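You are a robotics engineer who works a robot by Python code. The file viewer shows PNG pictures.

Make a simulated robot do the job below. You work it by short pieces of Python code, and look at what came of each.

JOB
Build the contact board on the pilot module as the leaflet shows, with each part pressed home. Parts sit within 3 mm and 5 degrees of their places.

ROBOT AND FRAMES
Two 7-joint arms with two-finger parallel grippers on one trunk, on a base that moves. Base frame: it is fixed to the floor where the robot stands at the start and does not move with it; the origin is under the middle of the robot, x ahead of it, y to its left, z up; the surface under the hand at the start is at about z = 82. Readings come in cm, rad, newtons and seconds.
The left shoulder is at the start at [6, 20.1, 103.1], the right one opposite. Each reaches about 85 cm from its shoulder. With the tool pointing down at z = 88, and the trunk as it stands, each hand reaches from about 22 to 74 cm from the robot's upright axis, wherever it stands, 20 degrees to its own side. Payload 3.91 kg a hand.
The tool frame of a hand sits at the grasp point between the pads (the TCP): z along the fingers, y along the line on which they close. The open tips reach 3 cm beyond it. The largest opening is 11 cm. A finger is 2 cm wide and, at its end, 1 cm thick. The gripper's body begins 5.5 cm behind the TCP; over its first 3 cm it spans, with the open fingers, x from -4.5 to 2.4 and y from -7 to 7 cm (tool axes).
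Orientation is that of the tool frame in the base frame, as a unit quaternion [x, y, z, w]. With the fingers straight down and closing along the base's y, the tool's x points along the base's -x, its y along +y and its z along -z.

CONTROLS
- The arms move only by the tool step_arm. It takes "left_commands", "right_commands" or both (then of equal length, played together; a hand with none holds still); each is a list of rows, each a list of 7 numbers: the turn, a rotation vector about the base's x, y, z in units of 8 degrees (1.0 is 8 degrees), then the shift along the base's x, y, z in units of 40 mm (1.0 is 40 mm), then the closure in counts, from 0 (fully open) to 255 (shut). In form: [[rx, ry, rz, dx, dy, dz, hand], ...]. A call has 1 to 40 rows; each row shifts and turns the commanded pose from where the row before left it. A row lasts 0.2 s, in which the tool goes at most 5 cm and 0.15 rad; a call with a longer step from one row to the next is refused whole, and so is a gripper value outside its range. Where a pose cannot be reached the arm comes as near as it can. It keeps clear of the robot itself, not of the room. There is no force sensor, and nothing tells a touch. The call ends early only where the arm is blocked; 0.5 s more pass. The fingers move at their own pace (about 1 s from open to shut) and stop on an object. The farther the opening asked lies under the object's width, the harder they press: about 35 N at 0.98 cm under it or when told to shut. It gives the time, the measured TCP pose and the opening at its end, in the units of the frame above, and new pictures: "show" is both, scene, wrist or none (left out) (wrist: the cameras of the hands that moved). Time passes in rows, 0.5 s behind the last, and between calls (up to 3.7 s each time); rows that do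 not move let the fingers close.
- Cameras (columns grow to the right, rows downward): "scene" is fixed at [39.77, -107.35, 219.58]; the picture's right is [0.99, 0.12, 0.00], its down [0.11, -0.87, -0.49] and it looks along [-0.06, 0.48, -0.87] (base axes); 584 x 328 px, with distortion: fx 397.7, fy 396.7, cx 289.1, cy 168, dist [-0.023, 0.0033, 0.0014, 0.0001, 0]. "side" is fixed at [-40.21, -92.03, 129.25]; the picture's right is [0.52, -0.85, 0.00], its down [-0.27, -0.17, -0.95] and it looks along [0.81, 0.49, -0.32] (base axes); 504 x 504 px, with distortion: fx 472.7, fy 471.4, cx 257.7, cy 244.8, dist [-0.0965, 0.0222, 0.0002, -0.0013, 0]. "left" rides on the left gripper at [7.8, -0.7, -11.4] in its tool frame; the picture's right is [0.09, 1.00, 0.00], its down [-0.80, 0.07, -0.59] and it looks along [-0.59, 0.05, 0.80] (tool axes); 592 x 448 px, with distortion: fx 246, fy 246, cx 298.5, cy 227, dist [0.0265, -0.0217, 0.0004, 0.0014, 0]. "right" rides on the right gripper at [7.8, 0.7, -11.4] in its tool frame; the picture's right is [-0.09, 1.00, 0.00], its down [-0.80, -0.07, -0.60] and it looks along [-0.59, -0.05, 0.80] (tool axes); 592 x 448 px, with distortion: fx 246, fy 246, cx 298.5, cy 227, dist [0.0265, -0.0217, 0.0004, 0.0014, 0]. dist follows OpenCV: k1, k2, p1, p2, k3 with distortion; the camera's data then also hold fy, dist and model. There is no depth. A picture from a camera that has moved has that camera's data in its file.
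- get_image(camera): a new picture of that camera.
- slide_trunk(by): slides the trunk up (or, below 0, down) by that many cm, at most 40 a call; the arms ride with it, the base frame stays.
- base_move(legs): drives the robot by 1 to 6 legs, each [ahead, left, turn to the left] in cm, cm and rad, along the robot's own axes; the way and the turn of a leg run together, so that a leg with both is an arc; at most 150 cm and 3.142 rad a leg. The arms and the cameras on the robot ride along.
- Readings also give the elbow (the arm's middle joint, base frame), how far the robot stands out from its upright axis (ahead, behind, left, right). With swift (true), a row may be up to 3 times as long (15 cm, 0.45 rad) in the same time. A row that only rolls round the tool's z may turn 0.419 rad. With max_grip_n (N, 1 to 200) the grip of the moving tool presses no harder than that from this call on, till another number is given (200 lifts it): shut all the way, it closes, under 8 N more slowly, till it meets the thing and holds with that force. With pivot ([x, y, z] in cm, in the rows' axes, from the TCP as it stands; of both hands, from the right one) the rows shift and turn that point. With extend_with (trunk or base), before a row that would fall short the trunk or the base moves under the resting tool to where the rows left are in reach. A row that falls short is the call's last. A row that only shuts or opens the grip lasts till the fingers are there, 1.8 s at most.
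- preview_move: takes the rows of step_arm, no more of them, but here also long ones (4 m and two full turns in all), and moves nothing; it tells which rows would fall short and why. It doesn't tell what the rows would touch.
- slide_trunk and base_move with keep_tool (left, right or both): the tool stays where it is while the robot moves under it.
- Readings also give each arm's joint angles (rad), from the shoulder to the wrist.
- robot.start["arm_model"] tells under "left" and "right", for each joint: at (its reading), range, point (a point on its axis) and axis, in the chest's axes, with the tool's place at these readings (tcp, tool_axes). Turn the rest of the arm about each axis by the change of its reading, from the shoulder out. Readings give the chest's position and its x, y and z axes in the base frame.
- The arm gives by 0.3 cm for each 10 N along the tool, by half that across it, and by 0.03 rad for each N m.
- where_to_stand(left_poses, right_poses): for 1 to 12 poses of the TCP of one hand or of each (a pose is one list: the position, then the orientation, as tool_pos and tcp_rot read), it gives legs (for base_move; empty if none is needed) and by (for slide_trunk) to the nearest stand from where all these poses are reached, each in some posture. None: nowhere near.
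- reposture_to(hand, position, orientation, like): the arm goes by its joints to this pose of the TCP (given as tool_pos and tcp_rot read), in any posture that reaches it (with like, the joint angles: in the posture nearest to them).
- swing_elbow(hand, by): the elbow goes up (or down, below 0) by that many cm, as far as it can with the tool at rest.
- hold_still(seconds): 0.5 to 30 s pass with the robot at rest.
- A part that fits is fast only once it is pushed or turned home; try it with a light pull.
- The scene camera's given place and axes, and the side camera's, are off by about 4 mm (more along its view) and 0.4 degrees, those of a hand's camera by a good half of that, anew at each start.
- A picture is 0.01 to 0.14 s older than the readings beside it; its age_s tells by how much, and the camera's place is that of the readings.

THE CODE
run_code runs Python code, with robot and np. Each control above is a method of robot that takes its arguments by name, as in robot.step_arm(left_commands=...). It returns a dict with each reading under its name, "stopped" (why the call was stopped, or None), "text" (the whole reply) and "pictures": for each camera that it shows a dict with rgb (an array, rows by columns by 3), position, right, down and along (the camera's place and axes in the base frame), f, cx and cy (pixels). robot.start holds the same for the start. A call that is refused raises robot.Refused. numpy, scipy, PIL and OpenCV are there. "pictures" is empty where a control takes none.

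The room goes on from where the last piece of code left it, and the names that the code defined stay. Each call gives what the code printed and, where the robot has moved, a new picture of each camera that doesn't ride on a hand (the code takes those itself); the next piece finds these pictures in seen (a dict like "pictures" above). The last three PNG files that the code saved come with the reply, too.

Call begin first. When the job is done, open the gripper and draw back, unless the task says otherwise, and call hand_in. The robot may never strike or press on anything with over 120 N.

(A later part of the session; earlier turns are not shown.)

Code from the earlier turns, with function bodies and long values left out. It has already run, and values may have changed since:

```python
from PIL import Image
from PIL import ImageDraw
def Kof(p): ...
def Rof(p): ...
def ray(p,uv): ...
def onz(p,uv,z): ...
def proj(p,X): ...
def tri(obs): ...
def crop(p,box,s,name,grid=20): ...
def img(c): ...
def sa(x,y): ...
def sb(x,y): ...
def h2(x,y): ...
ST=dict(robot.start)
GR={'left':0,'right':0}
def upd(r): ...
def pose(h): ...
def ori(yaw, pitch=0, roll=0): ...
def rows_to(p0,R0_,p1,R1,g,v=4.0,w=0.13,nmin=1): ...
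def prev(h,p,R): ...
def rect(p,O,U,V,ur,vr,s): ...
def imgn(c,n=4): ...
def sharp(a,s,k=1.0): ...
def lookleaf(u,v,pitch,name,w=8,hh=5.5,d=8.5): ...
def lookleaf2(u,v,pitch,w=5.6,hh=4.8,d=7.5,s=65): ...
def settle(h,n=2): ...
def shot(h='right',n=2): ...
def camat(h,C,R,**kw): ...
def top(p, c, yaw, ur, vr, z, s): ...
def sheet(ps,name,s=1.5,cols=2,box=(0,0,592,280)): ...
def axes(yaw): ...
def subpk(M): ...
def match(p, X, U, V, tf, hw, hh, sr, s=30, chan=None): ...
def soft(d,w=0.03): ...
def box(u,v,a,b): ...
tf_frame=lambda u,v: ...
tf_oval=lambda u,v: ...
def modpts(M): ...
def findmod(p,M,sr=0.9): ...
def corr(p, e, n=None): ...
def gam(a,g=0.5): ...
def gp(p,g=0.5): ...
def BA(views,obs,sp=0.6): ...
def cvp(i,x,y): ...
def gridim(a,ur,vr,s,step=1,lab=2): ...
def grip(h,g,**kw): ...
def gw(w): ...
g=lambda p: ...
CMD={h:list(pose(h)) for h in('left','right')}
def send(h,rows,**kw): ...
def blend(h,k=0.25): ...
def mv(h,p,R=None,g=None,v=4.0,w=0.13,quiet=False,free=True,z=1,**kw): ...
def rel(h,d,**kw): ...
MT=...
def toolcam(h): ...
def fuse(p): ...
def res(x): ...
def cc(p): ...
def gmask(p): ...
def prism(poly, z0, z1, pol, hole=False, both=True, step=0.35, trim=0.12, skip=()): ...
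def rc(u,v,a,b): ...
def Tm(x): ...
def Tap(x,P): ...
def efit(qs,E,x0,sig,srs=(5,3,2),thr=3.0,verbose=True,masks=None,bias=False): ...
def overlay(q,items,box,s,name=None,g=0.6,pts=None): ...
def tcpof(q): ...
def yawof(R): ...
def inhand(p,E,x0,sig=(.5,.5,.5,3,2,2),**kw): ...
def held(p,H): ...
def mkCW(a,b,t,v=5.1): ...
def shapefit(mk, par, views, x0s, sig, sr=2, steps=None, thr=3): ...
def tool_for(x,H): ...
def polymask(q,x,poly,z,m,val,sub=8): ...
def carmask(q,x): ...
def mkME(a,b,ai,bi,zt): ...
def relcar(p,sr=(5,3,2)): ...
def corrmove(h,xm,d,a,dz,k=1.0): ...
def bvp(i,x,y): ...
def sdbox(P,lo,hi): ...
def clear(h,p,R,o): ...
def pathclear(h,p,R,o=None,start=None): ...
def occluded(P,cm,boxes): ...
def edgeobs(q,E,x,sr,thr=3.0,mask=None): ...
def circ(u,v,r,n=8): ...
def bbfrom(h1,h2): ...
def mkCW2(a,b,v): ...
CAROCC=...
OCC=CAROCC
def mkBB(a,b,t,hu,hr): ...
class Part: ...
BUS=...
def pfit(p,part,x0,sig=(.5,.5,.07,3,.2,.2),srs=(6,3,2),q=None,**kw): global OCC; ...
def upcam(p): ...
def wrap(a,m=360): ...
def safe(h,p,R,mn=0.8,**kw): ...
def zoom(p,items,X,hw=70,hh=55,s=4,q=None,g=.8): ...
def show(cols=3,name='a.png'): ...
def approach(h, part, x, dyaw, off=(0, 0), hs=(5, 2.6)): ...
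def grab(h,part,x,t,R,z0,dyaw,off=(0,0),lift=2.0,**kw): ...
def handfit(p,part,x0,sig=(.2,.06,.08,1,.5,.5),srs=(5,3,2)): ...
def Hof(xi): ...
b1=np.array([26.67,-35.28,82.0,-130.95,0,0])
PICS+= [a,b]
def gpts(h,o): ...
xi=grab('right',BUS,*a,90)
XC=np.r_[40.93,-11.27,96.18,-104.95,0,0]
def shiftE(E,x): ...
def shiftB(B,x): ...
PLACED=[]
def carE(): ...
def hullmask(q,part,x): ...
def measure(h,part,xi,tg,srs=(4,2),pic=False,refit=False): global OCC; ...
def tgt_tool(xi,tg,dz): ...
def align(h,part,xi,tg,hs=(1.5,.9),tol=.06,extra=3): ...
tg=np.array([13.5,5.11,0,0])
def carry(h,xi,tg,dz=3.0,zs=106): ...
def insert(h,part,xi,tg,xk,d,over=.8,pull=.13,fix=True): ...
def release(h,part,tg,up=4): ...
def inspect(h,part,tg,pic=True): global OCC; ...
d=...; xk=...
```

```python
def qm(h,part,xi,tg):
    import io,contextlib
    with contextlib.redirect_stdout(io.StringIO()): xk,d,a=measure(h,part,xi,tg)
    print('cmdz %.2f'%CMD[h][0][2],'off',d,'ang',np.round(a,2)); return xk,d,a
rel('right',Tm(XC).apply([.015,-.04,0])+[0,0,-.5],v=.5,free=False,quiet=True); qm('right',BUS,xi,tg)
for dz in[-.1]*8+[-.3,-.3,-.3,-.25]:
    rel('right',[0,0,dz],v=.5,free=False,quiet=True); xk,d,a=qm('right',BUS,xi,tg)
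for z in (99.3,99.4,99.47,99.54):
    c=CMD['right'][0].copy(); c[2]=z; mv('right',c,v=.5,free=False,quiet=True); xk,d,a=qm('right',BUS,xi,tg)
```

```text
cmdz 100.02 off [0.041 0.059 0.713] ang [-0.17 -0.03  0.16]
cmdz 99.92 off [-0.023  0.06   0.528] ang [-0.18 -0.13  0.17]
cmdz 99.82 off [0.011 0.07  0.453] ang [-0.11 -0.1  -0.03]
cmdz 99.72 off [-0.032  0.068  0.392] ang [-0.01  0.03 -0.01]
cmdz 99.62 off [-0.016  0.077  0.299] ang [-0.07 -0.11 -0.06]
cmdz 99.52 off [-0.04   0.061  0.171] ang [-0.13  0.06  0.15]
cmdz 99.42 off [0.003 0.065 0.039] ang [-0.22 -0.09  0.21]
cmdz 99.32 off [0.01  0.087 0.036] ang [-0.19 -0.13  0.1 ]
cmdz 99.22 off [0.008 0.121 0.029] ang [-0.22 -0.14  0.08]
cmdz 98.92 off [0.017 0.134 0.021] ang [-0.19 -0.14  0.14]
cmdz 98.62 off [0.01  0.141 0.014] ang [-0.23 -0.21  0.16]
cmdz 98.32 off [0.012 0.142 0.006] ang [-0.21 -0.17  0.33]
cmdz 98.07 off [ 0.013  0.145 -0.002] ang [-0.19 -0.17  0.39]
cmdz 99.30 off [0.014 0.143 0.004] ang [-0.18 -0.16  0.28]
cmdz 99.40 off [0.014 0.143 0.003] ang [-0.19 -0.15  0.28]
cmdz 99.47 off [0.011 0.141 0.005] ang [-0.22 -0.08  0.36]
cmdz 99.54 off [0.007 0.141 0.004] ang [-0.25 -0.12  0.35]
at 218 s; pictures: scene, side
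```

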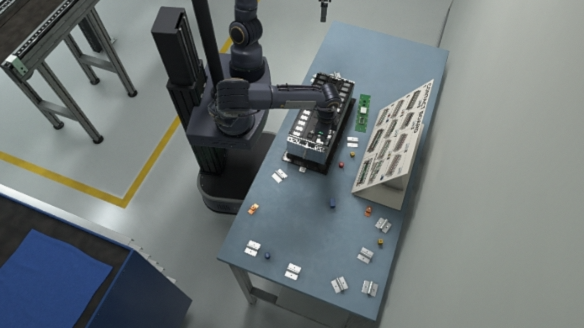

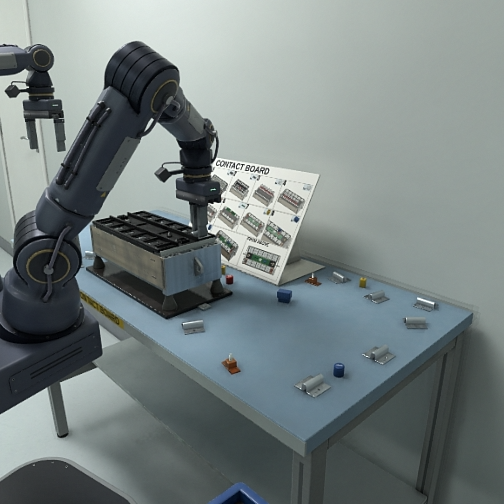

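```python
c=CMD['right'][0].copy(); c[2]=98.8; mv('right',c,v=.4,free=False,quiet=True); c[2]=99.3; mv('right',c,v=.4,free=False,quiet=True); qm('right',BUS,xi,tg)
release('right',BUS,tg); inspect('right',BUS,tg)
def insert(h,part,xi,tg,xk,d,over=.9,pull=.12,fix=True):
    e=Tm(xk).apply([-d[0],-d[1],0])*(.7 if fix else 0); e[2]=0
    z0=CMD[h][0][2]-d[2]
    c=CMD[h][0]+e; 
    if d[2]>.65: c[2]=z0+.55; mv(h,c,v=.4,free=False,quiet=True,z=0)
    c[2]=z0-over; mv(h,c,v=.22,free=False,quiet=True,z=3)
    xk,d,a=qm(h,part,xi,tg); z0=z0+d[2]; dp=d.copy()
    if pull:
        c[2]=z0+pull; mv(h,c,v=.3,free=False,quiet=True,z=2)
        xk,d,a=qm(h,part,xi,tg)
        c[2]=z0-over*.7; mv(h,c,v=.3,free=False,quiet=True,z=2)
    c[2]=z0-.1; mv(h,c,v=.35,free=False,quiet=True,z=0)
    xk,d2,a=measure(h,part,xi,tg,pic=True)
    return dp,d,d2
def goto_above(h,x,yaw,zs=106,z=None):
    p0=CMD[h][0].copy()
    if p0[2]<zs-.5: safe(h,np.r_[p0[:2],zs],CMD[h][1],quiet=True,z=0,mn=-1)
    safe(h,np.r_[x[:2],zs],ori(yaw),quiet=True,z=0)
print([ (dy,wrap(b1[3]+dy),clear('right',np.r_[b1[:2],85.3],ori(b1[3]+dy),2.6)) for dy in(90,-90)])
goto_above('right',b1,b1[3]+90)
a=approach('right',BUS,b1,90)
show()
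```

```text
cmdz 99.30 off [0.012 0.142 0.008] ang [-0.2  -0.12  0.24]
   placed off [ 0.013 -0.03   0.094] yaw 0.34 n 47 inl 0.91
[(90, np.float64(-40.94999999999999), (np.float64(1.4), np.float64(24.5), np.float64(44.3))), (-90, np.float64(139.05), (np.float64(1.4), np.float64(21.7), np.float64(38.9)))]
fit [  26.694  -35.401   81.91  -130.753    0.113    0.004   -0.   ] n 74 med px 0.22 in 1.00
   tcp in part [ 0.177 -0.066  8.415] dyaw -0.23
fit [  26.798  -35.379   81.912 -130.812    0.106    0.014   -0.   ] n 56 med px 0.23 in 1.00
   tcp in part [-0.013  0.006  5.882] dyaw -0.21
at 228 s; pictures: scene, side, a.png
```

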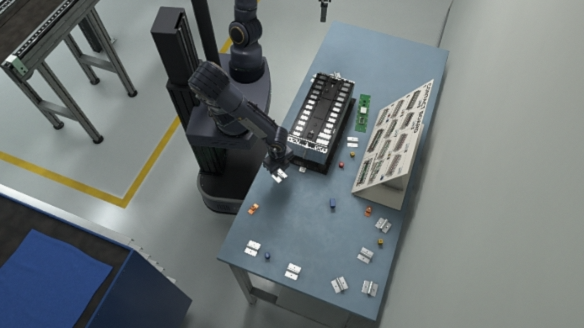

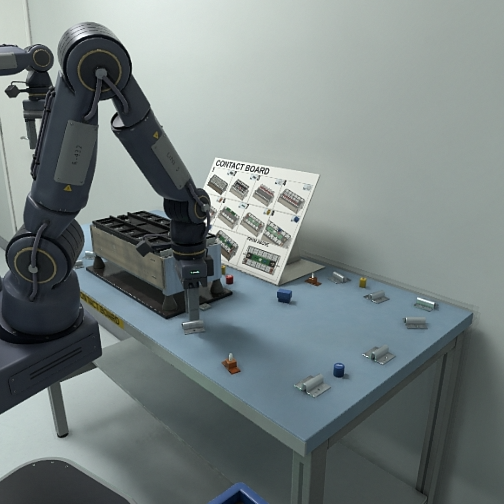

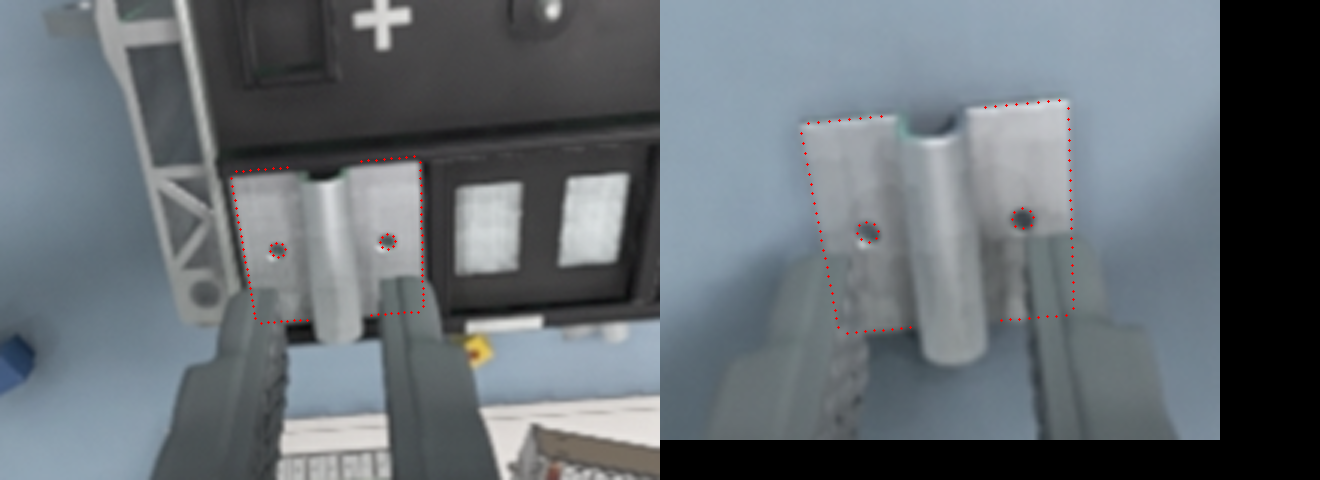

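```python
def place(h,part,xi,tg,hs=(1.8,1.1),**kw):
    tg=np.array(tg,float); carry(h,xi,tg)
    xk,d,a=align(h,part,xi,tg,hs=hs)
    if max(abs(d[:2]))>.12 or abs(a[0])>1: raise Exception('not aligned')
    dp,d1,d2=insert(h,part,xi,tg,xk,d,**kw)
    if abs(dp[2])>.14 or np.abs(d1-dp).max()>.04: print('CHECK: not released'); return False
    release(h,part,tg); inspect(h,part,tg); return True
xi=grab('right',BUS,*a,90)
tg=np.array([8.1,5.11,0,0])
place('right',BUS,xi,tg); show(2)
```

```text
at [ 26.78 -35.19  85.32] cmd [ 26.801 -35.231  85.3  ]
   grip 1.08
   open 1.08
fit [  0.003  -0.024  -3.247 -90.056   0.042  -0.091   0.   ] n 41 med px 0.12 in 1.00
   in hand [  0.005  -0.001  -3.226 -89.9     0.028  -0.166] n 41 inl 0.95
   off [-0.057  0.015  2.937] ang [-0.12 -0.03 -0.06] | carrier [-0.023  0.095  0.034  0.142] n 239 med 0.29 inl 0.86 cmdz 102.42 z 102.41
   off [ 0.027 -0.003  1.856] ang [-0.08  0.05 -0.05] | carrier [-0.007  0.051 -0.009  0.054] n 228 med 0.28 inl 0.84 cmdz 101.29 z 101.28
   off [ 0.008 -0.024  1.127] ang [-0.1   0.05 -0.  ] | carrier [-0.086  0.069  0.006  0.055] n 234 med 0.25 inl 0.84 cmdz 100.53 z 100.53
cmdz 98.51 off [-0.016 -0.008 -0.059] ang [-0.18  0.03  0.12]
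cmdz 99.47 off [-0.014 -0.01  -0.054] ang [-0.17  0.11  0.01]
   off [-0.015 -0.009 -0.055] ang [-0.19  0.07  0.01] | carrier [-0.028  0.034 -0.057  0.204] n 214 med 0.29 inl 0.86 cmdz 99.25 z 99.29
   placed off [-0.033 -0.033  0.067] yaw -0.10 n 46 inl 1.00
at 249 s; pictures: scene, side, a.png
```

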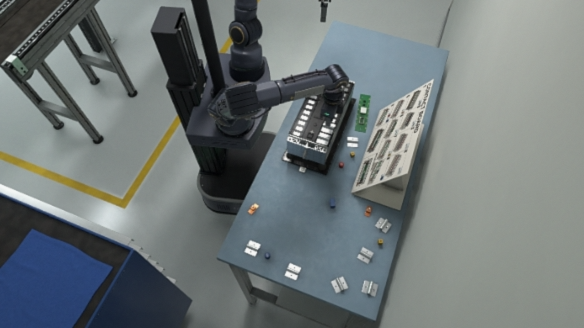

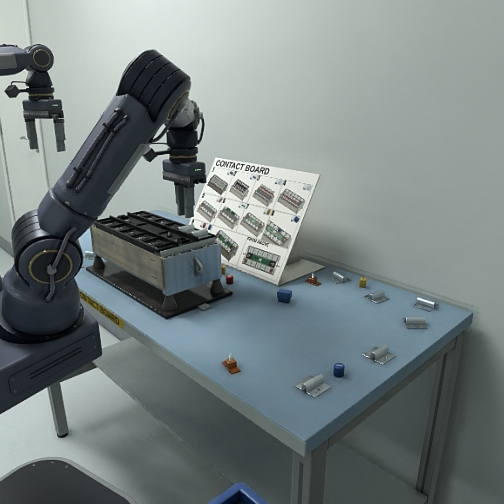

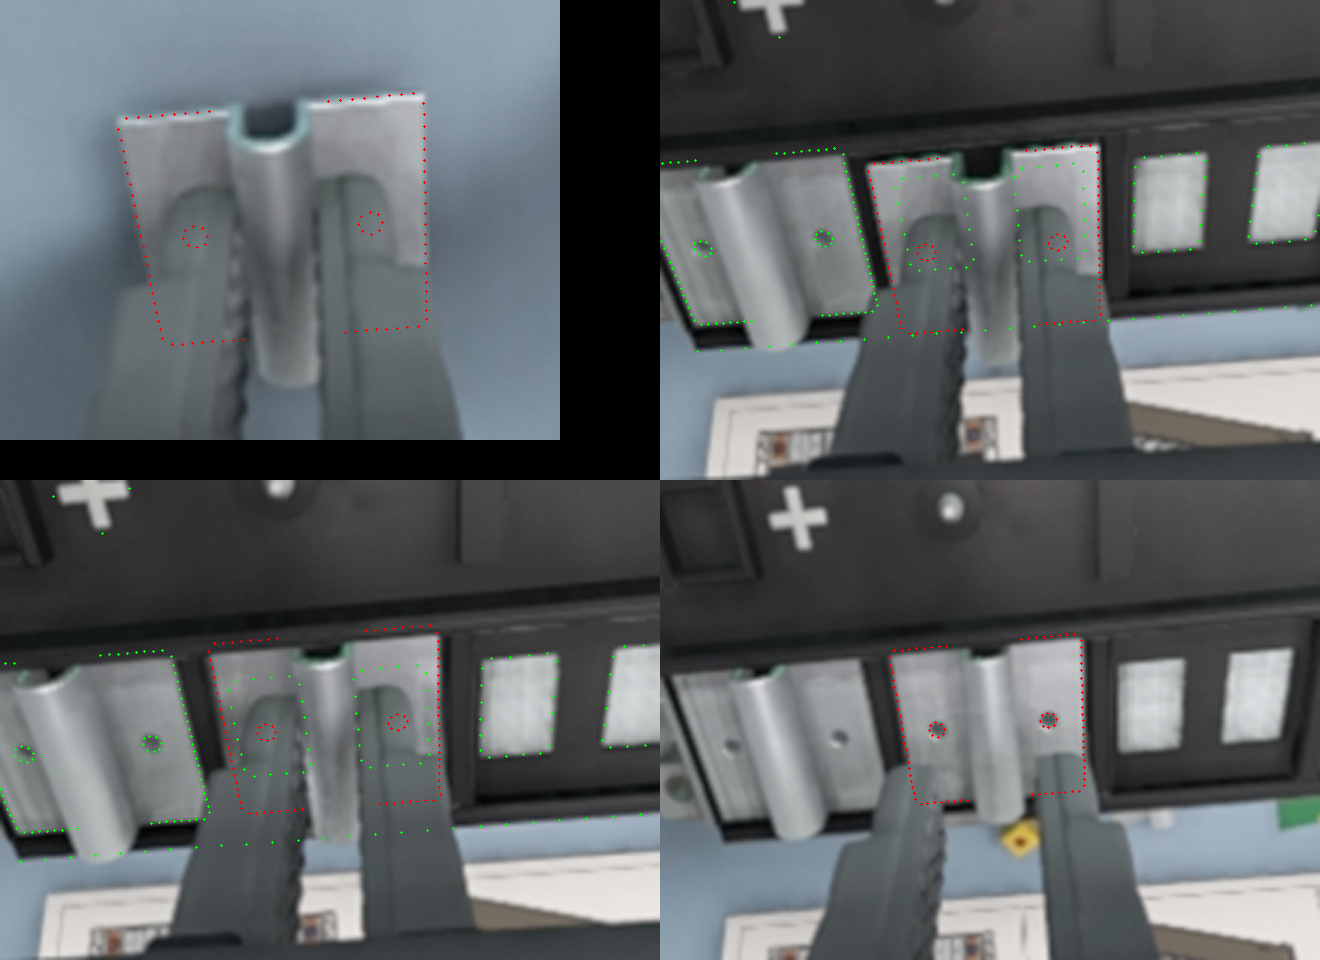

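```python
mv('left',[24,46,118],ori(20))
rel('right',[0,0,4],g=0,quiet=True)
SV=[]
def look(C,yw,pt,h='right'):
    R=ori(yw,pt); safe(h,np.array(C)-R.apply(MT[h][0]),R,quiet=True); p=shot(h); SV.append(p); return p
look([51,-24,119],-15,-12); look([56,-4,119],-15,-12); look([36,15,119],-15,-12)
def topv(p,c,r,z=82.1,s=30,yaw=0):
    a=top(cc(p),c,yaw,(-r[0],r[0]),(-r[1],r[1]),z,s); im=Image.fromarray(a); d=ImageDraw.Draw(im)
    for y in range(int(c[1]-r[0])+1,int(c[1]+r[0])+1):
        if y%2==0: X=(c[1]+r[0]-y)*s; d.line([X,0,X,6],fill='red'); d.text((X+2,6),str(y),fill='red')
    for x in range(int(c[0]-r[1])+1,int(c[0]+r[1])+1):
        if x%2==0: Y=(c[0]+r[1]-x)*s; d.line([0,Y,6,Y],fill='red'); d.text((8,Y-5),str(x),fill='red')
    return np.array(im)
PICS+=[topv(SV[0],(55,-22),(11,8)),topv(SV[1],(58,-2),(11,8)),topv(SV[2],(41,17),(11,8))]; show(2)
```

```text
left at [ 23.97  46.05 117.95] err [-0.03  0.05 -0.05] rot err [-0.17 -0.38 -0.08] open 11.0
at 260 s; pictures: scene, side, a.png
```

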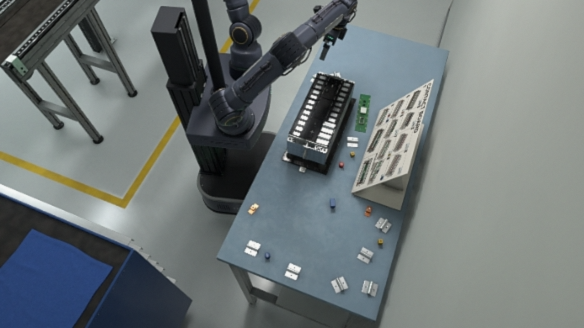

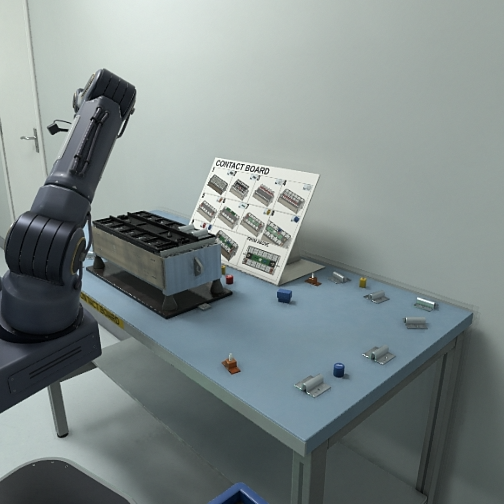

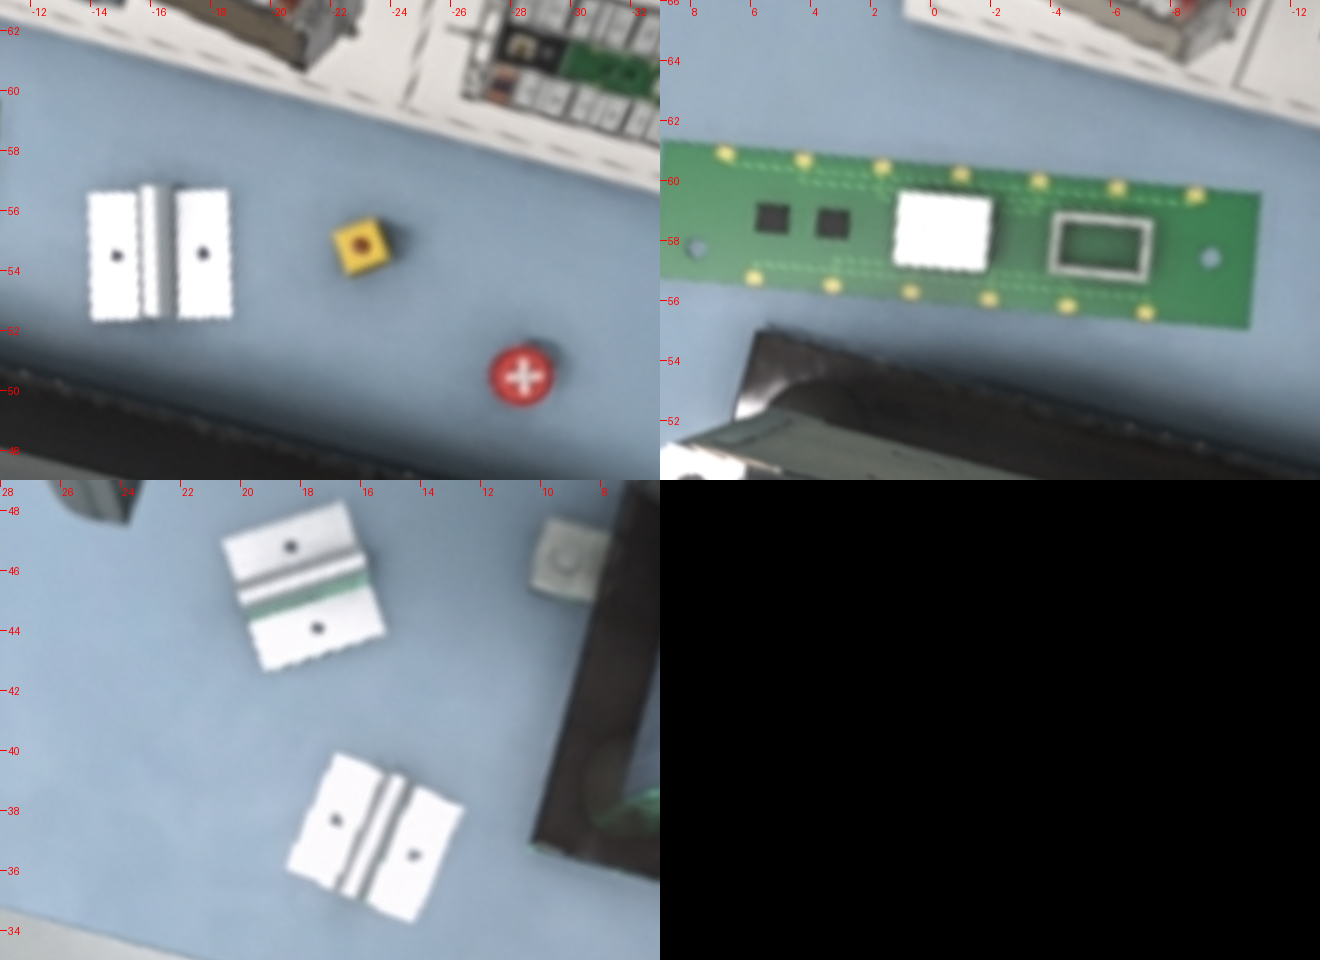

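```python
b3=pfit(SV[0],BUS,[54.53,-16.33,82,-88.7,0,0],srs=(3,2)); b11=pfit(SV[2],BUS,[45.42,17.85,82,18.4,0,0],srs=(3,2)); b10=pfit(SV[2],BUS,[37.08,15.5,82,65.8,0,0],srs=(3,2))
for b in(b3,b10,b11):
    b[2]=82;b[4:]=0
    for dy in(90,-90):
        print(b[:2],dy,wrap(b[3]+dy),[tuple(map(float,clear('right',np.r_[b[:2],z],ori(b[3]+dy),2.6))) for z in(85.3,88,91,95)])
def prevpath(h,wps):
    p0,R0_=CMD[h]; rows=[]
    for p,R in wps:
        rows+=rows_to(p0,R0_,p,R,GR[h],v=12,w=.6); p0,R0_=np.array(p,float),R
    return robot.preview_move(**{h+'_commands':[[float(x) for x in q] for q in rows]})['text']
print(ST['text'])
print(prevpath('right',[(np.r_[b10[:2],106],ori(b10[3]-90)),(np.r_[b10[:2],85.3],ori(b10[3]-90))]))
print(prevpath('right',[(np.r_[b11[:2],106],ori(b11[3]-90)),(np.r_[b11[:2],85.3],ori(b11[3]-90))]))
print(prevpath('right',[(np.r_[b11[:2],106],ori(b11[3]+90)),(np.r_[b11[:2],85.3],ori(b11[3]+90))]))
print(prevpath('right',[([45,-14,106],ori(90)),(np.r_[b3[:2],106],ori(b3[3]-90)),(np.r_[b3[:2],85.3],ori(b3[3]-90))]))
```

```text
fit [ 54.503 -16.33   82.026 -88.516   0.008   0.007   0.   ] n 91 med px 0.07 in 1.00
fit [45.451 17.881 81.955 17.8    0.001  0.09  -0.   ] n 88 med px 0.17 in 1.00
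fit [37.084 15.527 82.006 66.311  0.001 -0.001  0.   ] n 92 med px 0.16 in 1.00
[ 54.503 -16.33 ] 90 1.4843418815706002 [(-0.9, 4.6, 22.3), (-1.2, 5.3, 22.3), (1.8, 6.8, 22.3), (2.5, 8.8, 22.3)]
[ 54.503 -16.33 ] -90 -178.5156581184294 [(1.2, 1.8, 16.5), (1.2, 3.2, 16.5), (1.2, 4.7, 16.5), (2.2, 6.7, 16.5)]
[37.084 15.527] 90 156.31112389757595 [(1.1, 24.2, 41.5), (1.2, 25.5, 41.5), (1.2, 27.0, 41.5), (2.3, 29.0, 41.5)]
[37.084 15.527] -90 -23.688876102424047 [(1.2, 28.6, 47.1), (1.2, 29.5, 47.1), (1.2, 30.8, 47.1), (2.3, 32.2, 47.1)]
[45.451 17.881] 90 107.80010946644137 [(0.0, 19.8, 37.1), (1.8, 21.2, 37.1), (2.7, 22.7, 37.1), (6.2, 24.7, 37.1)]
[45.451 17.881] -90 -72.19989053355864 [(3.9, 22.3, 38.5), (3.9, 23.5, 38.5), (4.8, 24.6, 38.5), (6.8, 25.8, 38.5)]
time_s: 260.4
left_tool_pos: [24.01, 46.2, 117.87]
left_tcp_rot: [-0.173, 0.985, -0.002, 0.003]
left_opening: 11.0
left_joint angles: [-0.22, -0.314, -0.532, 1.513, -0.497, 1.754, -0.086]
left_elbow: [-4.36, 33.36, 132.71]
right_tool_pos: [40.71, 13.01, 106.18]
right_tcp_rot: [0.13, 0.986, 0.014, -0.104]
right_opening: 10.99
right_joint angles: [-0.552, 0.883, 0.44, 1.105, -0.354, 1.578, 1.265]
right_elbow: [28.1, -14.76, 128.03]
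right joints allow a turn about the tool's z of: [1.92, -4.538]
trunk travel left (down, up): [-47.5, 11.5]
robot x, y, heading: [0.06, -0.35, 0.002]
stands out: [50.8, 28.7, 53.2, 29.6]
chest position: [0.19, 0.05, 103.09]
chest axes: [[1.0, 0.0, -0.0012], [0.0, 1.0, -0.0013], [0.0012, 0.0013, 1.0]]
every row is in reach
every row is in reach
every row is in reach
every row is in reach
at 260 s; pictures: scene, side
```

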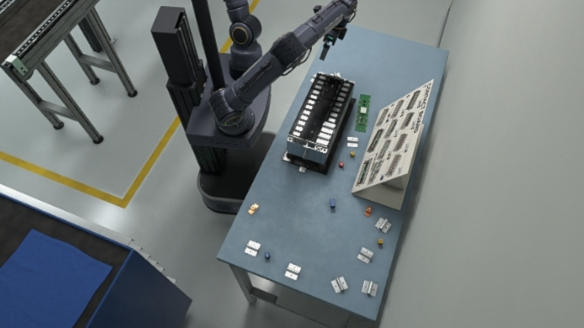

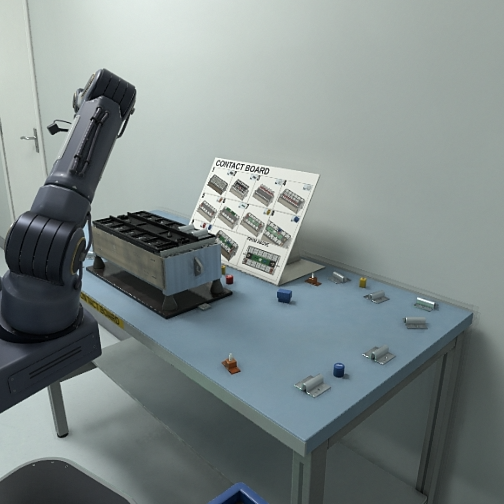

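```python
def fl(b): b=np.array(b,float); b[3]=wrap(b[3]+180); return b
def dobus(b,u,v):
    goto_above('right',b,b[3]+90)
    a=approach('right',BUS,b,90)
    xi=grab('right',BUS,*a,90); globals()['xi']=xi
    if not 0.95<ST['right_opening']<1.25: raise Exception('grip')
    PICS.clear(); ok=place('right',BUS,xi,[u,v,0,0]); 
    if not ok: raise Exception('check')
    return PICS.pop()
r1=dobus(fl(b11),-13.5,5.11); r2=dobus(fl(b10),-8.1,5.11); PICS[:]=[r1,r2]; show(2)
```

```text
fit [  45.502   17.793   81.952 -161.994    0.095    0.004   -0.   ] n 80 med px 0.17 in 0.99
   tcp in part [-0.043  0.29   8.506] dyaw -0.06
fit [  45.582   17.783   82.018 -161.991    0.106    0.003    0.   ] n 55 med px 0.20 in 0.98
   tcp in part [ 0.089 -0.153  6.023] dyaw 0.01
   at [45.46 17.79 85.44] cmd [45.483 17.936 85.3  ]
   grip 1.07
   open 1.07
fit [ -0.036  -0.011  -3.397 -89.921   0.139  -0.113  -0.   ] n 42 med px 0.14 in 0.98
   in hand [ -0.033  -0.043  -3.381 -89.912   0.22   -0.123] n 42 inl 0.86
   off [-0.031  0.106  3.153] ang [-0.22  0.3   0.02] | carrier [-0.063 -0.086  0.049  0.023] n 241 med 0.25 inl 0.88 cmdz 102.62 z 102.73
   off [-0.098  0.09   1.734] ang [ 0.27  0.24 -0.12] | carrier [ 0.006 -0.03   0.019  0.065] n 210 med 0.26 inl 0.88 cmdz 101.26 z 101.27
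   off [ 0.069 -0.015  1.052] ang [-0.21  0.23 -0.11] | carrier [-0.127 -0.067 -0.038  0.015] n 205 med 0.27 inl 0.89 cmdz 100.63 z 100.67
   off [-0.055 -0.039  1.099] ang [-0.21  0.22 -0.11] | carrier [-0.039 -0.043  0.056  0.007] n 210 med 0.28 inl 0.88 cmdz 100.68 z 100.69
cmdz 98.68 off [-0.015 -0.003 -0.014] ang [-0.27  0.31  0.33]
cmdz 99.68 off [-0.015 -0.003 -0.001] ang [-0.26  0.31  0.24]
   off [-0.013 -0.003 -0.015] ang [-0.26  0.26  0.22] | carrier [ 0.001 -0.106  0.027  0.106] n 198 med 0.28 inl 0.89 cmdz 99.46 z 99.56
   placed off [-0.017 -0.033  0.113] yaw -0.19 n 46 inl 0.98
fit [  37.338   15.563   82.03  -113.202    0.109   -0.02     0.   ] n 72 med px 0.16 in 1.00
   tcp in part [ 0.075 -0.147  8.169] dyaw -0.50
fit [  37.32    15.6     82.007 -113.196    0.122    0.001    0.   ] n 57 med px 0.16 in 0.98
   tcp in part [0.038 0.045 5.903] dyaw 0.04
   at [37.15 15.67 85.34] cmd [37.265 15.591 85.3  ]
   grip 1.08
   open 1.08
fit [  0.064  -0.031  -3.29  -90.472   0.077  -0.02    0.   ] n 40 med px 0.19 in 0.97
   in hand [  0.074  -0.018  -3.245 -90.266   0.046  -0.243] n 40 inl 0.97
   off [ 0.067 -0.068  3.   ] ang [-0.12  0.05  0.18] | carrier [-0.03   0.056  0.023  0.105] n 298 med 0.29 inl 0.89 cmdz 102.48 z 102.52
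   off [-0.011  0.057  1.842] ang [-0.15 -0.04  0.17] | carrier [-0.012  0.019  0.079  0.104] n 278 med 0.26 inl 0.88 cmdz 101.28 z 101.3
   off [0.017 0.088 1.063] ang [-0.14 -0.02  0.11] | carrier [-0.024  0.004  0.07   0.053] n 266 med 0.28 inl 0.89 cmdz 100.54 z 100.54
   off [-0.008 -0.025  1.104] ang [ 0.37 -0.02  0.1 ] | carrier [-0.001  0.063  0.024  0.06 ] n 273 med 0.32 inl 0.90 cmdz 100.57 z 100.63
cmdz 98.57 off [ 0.04  -0.043 -0.041] ang [ 0.27 -0.18  0.13]
cmdz 99.55 off [ 0.042 -0.041 -0.048] ang [ 0.3  -0.11 -0.03]
   off [ 0.042 -0.039 -0.052] ang [ 0.3  -0.11 -0.07] | carrier [-0.004 -0.03   0.038  0.037] n 258 med 0.32 inl 0.88 cmdz 99.33 z 99.53
   placed off [ 0.028 -0.034  0.053] yaw 0.96 n 45 inl 0.98
at 315 s; pictures: scene, side, a.png
```

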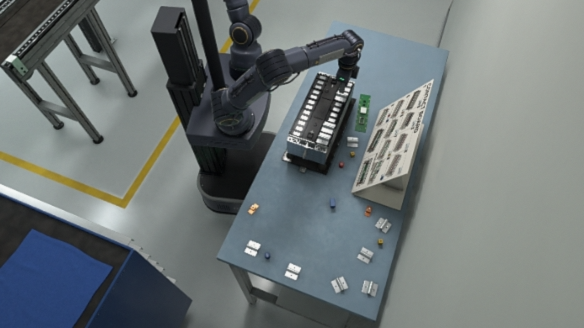

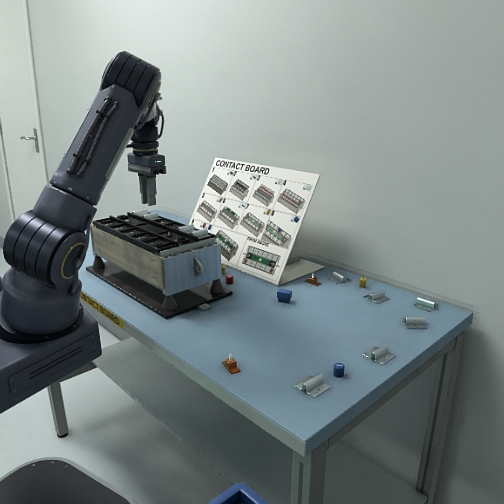

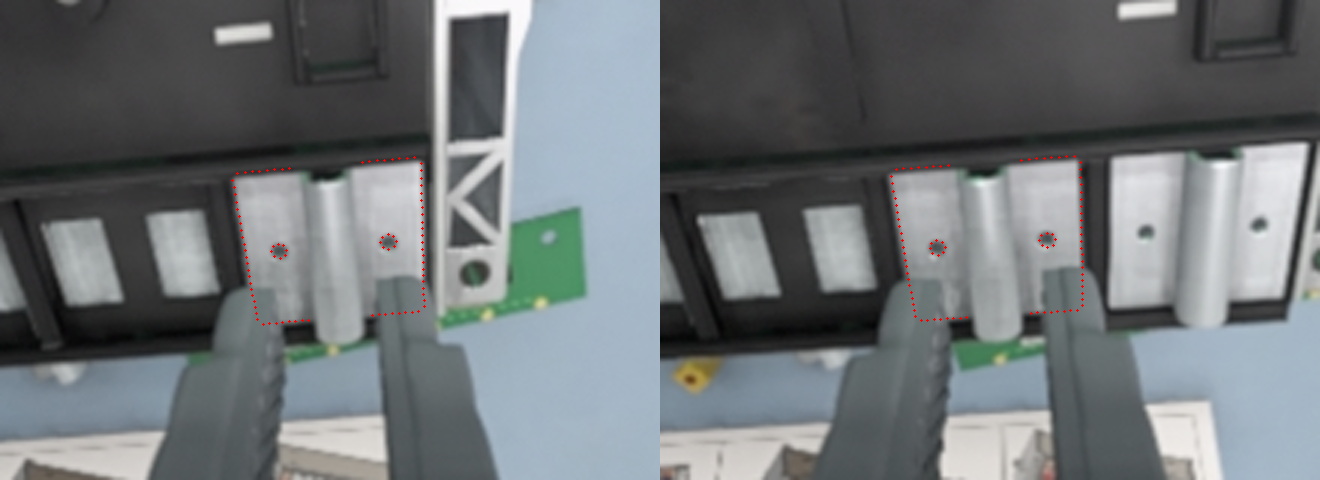

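```python
def via(h,p,yaw_from,yaw_to,zs=106,R=None):
    p0=CMD[h][0].copy()
    if p0[2]<zs-.5: safe(h,np.r_[p0[:2],zs],CMD[h][1],quiet=True,z=0,mn=-1); p0[2]=zs
    p=np.r_[p[:2],zs]
    safe(h,(p0+p)/2,ori((yaw_from+yaw_to)/2),quiet=True,z=0); safe(h,p,ori(yaw_to),quiet=True,z=0)
b=fl(b3)
via('right',b,-15,181.5)
a=approach('right',BUS,b,90); print(ST['right_joint angles'],ST['right_elbow'])
show()
```

```text
fit [ 54.413 -16.377  81.952  91.221   0.022  -0.014  -0.   ] n 73 med px 0.13 in 1.00
   tcp in part [-0.049 -0.173  8.316] dyaw 0.28
fit [ 54.412 -16.352  82.073  91.407   0.015  -0.012   0.   ] n 58 med px 0.08 in 1.00
   tcp in part [0.128 0.077 5.841] dyaw 0.06
[0.37, 0.969, 0.813, 1.45, -1.058, 1.274, -2.44] [31.8, -35.98, 117.62]
at 325 s; pictures: scene, side, a.png
```

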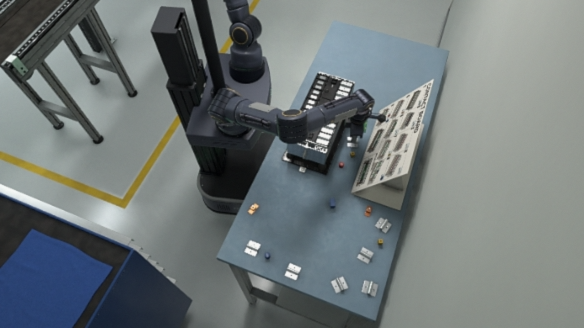

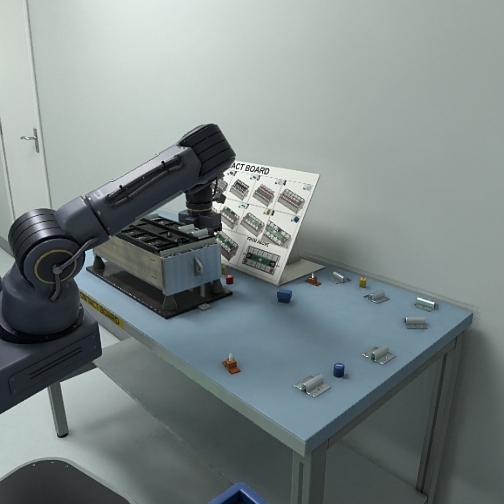

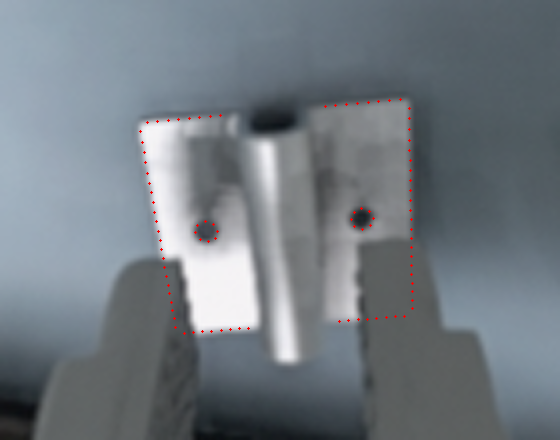

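```python
xi=grab('right',BUS,*a,90); print(ST['right_elbow'])
via('right',Tap(XC,[-2.7,5.1,0]),181.5,-15)
PICS.clear(); place('right',BUS,xi,[-2.7,5.11,0,0]); PICS[:]=PICS[-1:]; show()
rel('right',[0,0,4],quiet=True)
for nm,P in dict(bb4=(67.5,-51.2),bb5=(61.2,-63.3),bb6=(63.1,-74.6),bb7=(52.9,-74.6),bb8=(36.6,-72.1),bb9=(21.4,-65.5),t2=(61.9,-46.4),y2=(66.4,-57.8)).items():
    print(nm,prevpath('right',[(np.r_[P,106],ori(-40)),(np.r_[P,85.3],ori(-40))]))
```

```text
at [ 54.55 -16.45  85.29] cmd [ 54.443 -16.452  85.3  ]
   grip 1.1
   open 1.1
fit [ -0.043  -0.008  -3.254 -89.659  -0.018  -0.095   0.   ] n 40 med px 0.06 in 0.90
[31.98, -35.99, 117.26]
   in hand [  0.008  -0.005  -3.207 -89.831  -0.049  -0.144] n 41 inl 0.98
   off [0.093 0.106 2.812] ang [-0.06  0.06 -0.24] | carrier [-0.04   0.081  0.004  0.158] n 307 med 0.29 inl 0.82 cmdz 102.37 z 102.21
   off [0.012 0.012 1.9  ] ang [-0.06  0.08 -0.25] | carrier [-0.085  0.003  0.115  0.106] n 308 med 0.33 inl 0.81 cmdz 101.36 z 101.47
   off [-0.022  0.037  1.111] ang [-0.06  0.08 -0.28] | carrier [-0.066 -0.044  0.109  0.127] n 298 med 0.30 inl 0.77 cmdz 100.56 z 100.66
cmdz 98.55 off [ 0.002 -0.059 -0.096] ang [-0.06 -0.02 -0.08]
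cmdz 99.47 off [ 0.004 -0.06  -0.092] ang [-0.07 -0.06 -0.16]
   off [ 0.004 -0.059 -0.097] ang [-0.07 -0.01 -0.17] | carrier [ 0.029 -0.005  0.008  0.011] n 282 med 0.30 inl 0.76 cmdz 99.25 z 99.37
   placed off [ 0.009 -0.028  0.023] yaw -0.17 n 45 inl 0.98
bb4 right hand would fall short: row 4, 5, 6 (row 4: joint 4 at its end (1 is at the shoulder); short by 10.5 cm and 0.087 rad; no clear posture reaches the last pose from here; it does with the base 10.0 cm ahead and 0.0 to the left; it does with the tool turned by [0.052, -0.524, 0.0] rad about the base axes; with extend_with the robot looks for a place from which the rows are in reach)
bb5 right hand would fall short: row 4, 5, 6, 7 (row 4: joint 4 at its end (1 is at the shoulder); short by 1.1 cm and 0.0 rad; no clear posture reaches the last pose from here; it does with the base 7.1 cm ahead and -7.1 to the left; it does with the tool turned by [-0.332, -0.401, 0.0] rad about the base axes; with extend_with the robot looks for a place from which the rows are in reach)
bb6 right hand would fall short: row 4, 5, 6, 7, 8 (row 4: joint 4 at its end (1 is at the shoulder); short by 0.7 cm and 0.0 rad; no clear posture reaches the last pose from here; it does with the base 14.1 cm ahead and -14.1 to the left; with extend_with the robot looks for a place from which the rows are in reach)
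bb7 right hand would fall short: row 5, 6, 7, 8 (row 5: joint 4 at its end (1 is at the shoulder); short by 3.6 cm and 0.017 rad; no clear posture reaches the last pose from here; it does with the base 0.0 cm ahead and -20.0 to the left; with extend_with the robot looks for a place from which the rows are in reach)
bb8 every row is in reach
bb9 every row is in reach
t2 right hand would fall short: row 4 (row 4: joint 4 at its end (1 is at the shoulder); short by 1.1 cm and 0.017 rad; another posture of the arm reaches the last pose; with extend_with the robot looks for a place from which the rows are in reach)
y2 right hand would fall short: row 4, 5, 6, 7 (row 4: joint 4 at its end (1 is at the shoulder); short by 3.0 cm and 0.017 rad; no clear posture reaches the last pose from here; it does with the base 20.0 cm ahead and 0.0 to the left; with extend_with the robot looks for a place from which the rows are in reach)
at 353 s; pictures: scene, side, a.png
```

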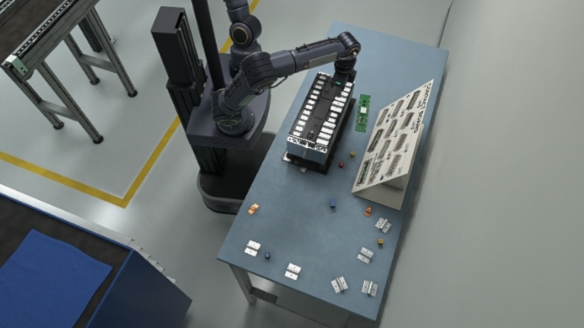

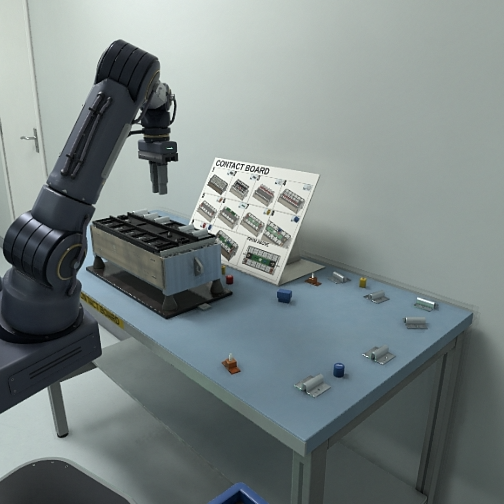

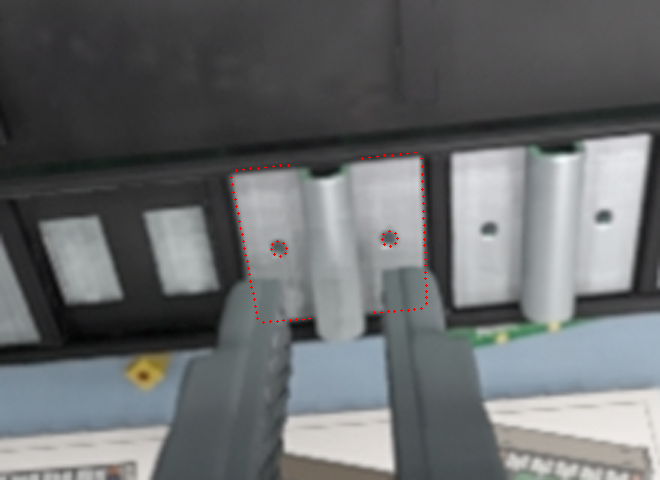

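```python
safe('right',[38,-40,108],ori(-15),quiet=True,g=0)
SV.clear()
look([21,-60,110],-15,-10); look([35,-66,110],-15,-10); look([45,-60,110],-25,10); look([45,-46,110],-15,5)
PICS[:]=[topv(SV[0],(23,-60),(13,9),s=25),topv(SV[1],(42,-70),(13,9),s=25),topv(SV[2],(59,-68),(13,11),s=25),topv(SV[3],(58,-52),(13,14),s=25)]; show(2)
s_=imgn('scene',4); d=imgn('side',4)
crop(gp(s_,.6),(100,0,330,328),3.5,'b.png'); crop(gp(d,.6),(0,250,340,504),3.5,'c.png')
```

```text
at 364 s; pictures: scene, side, a.png, b.png, c.png
```

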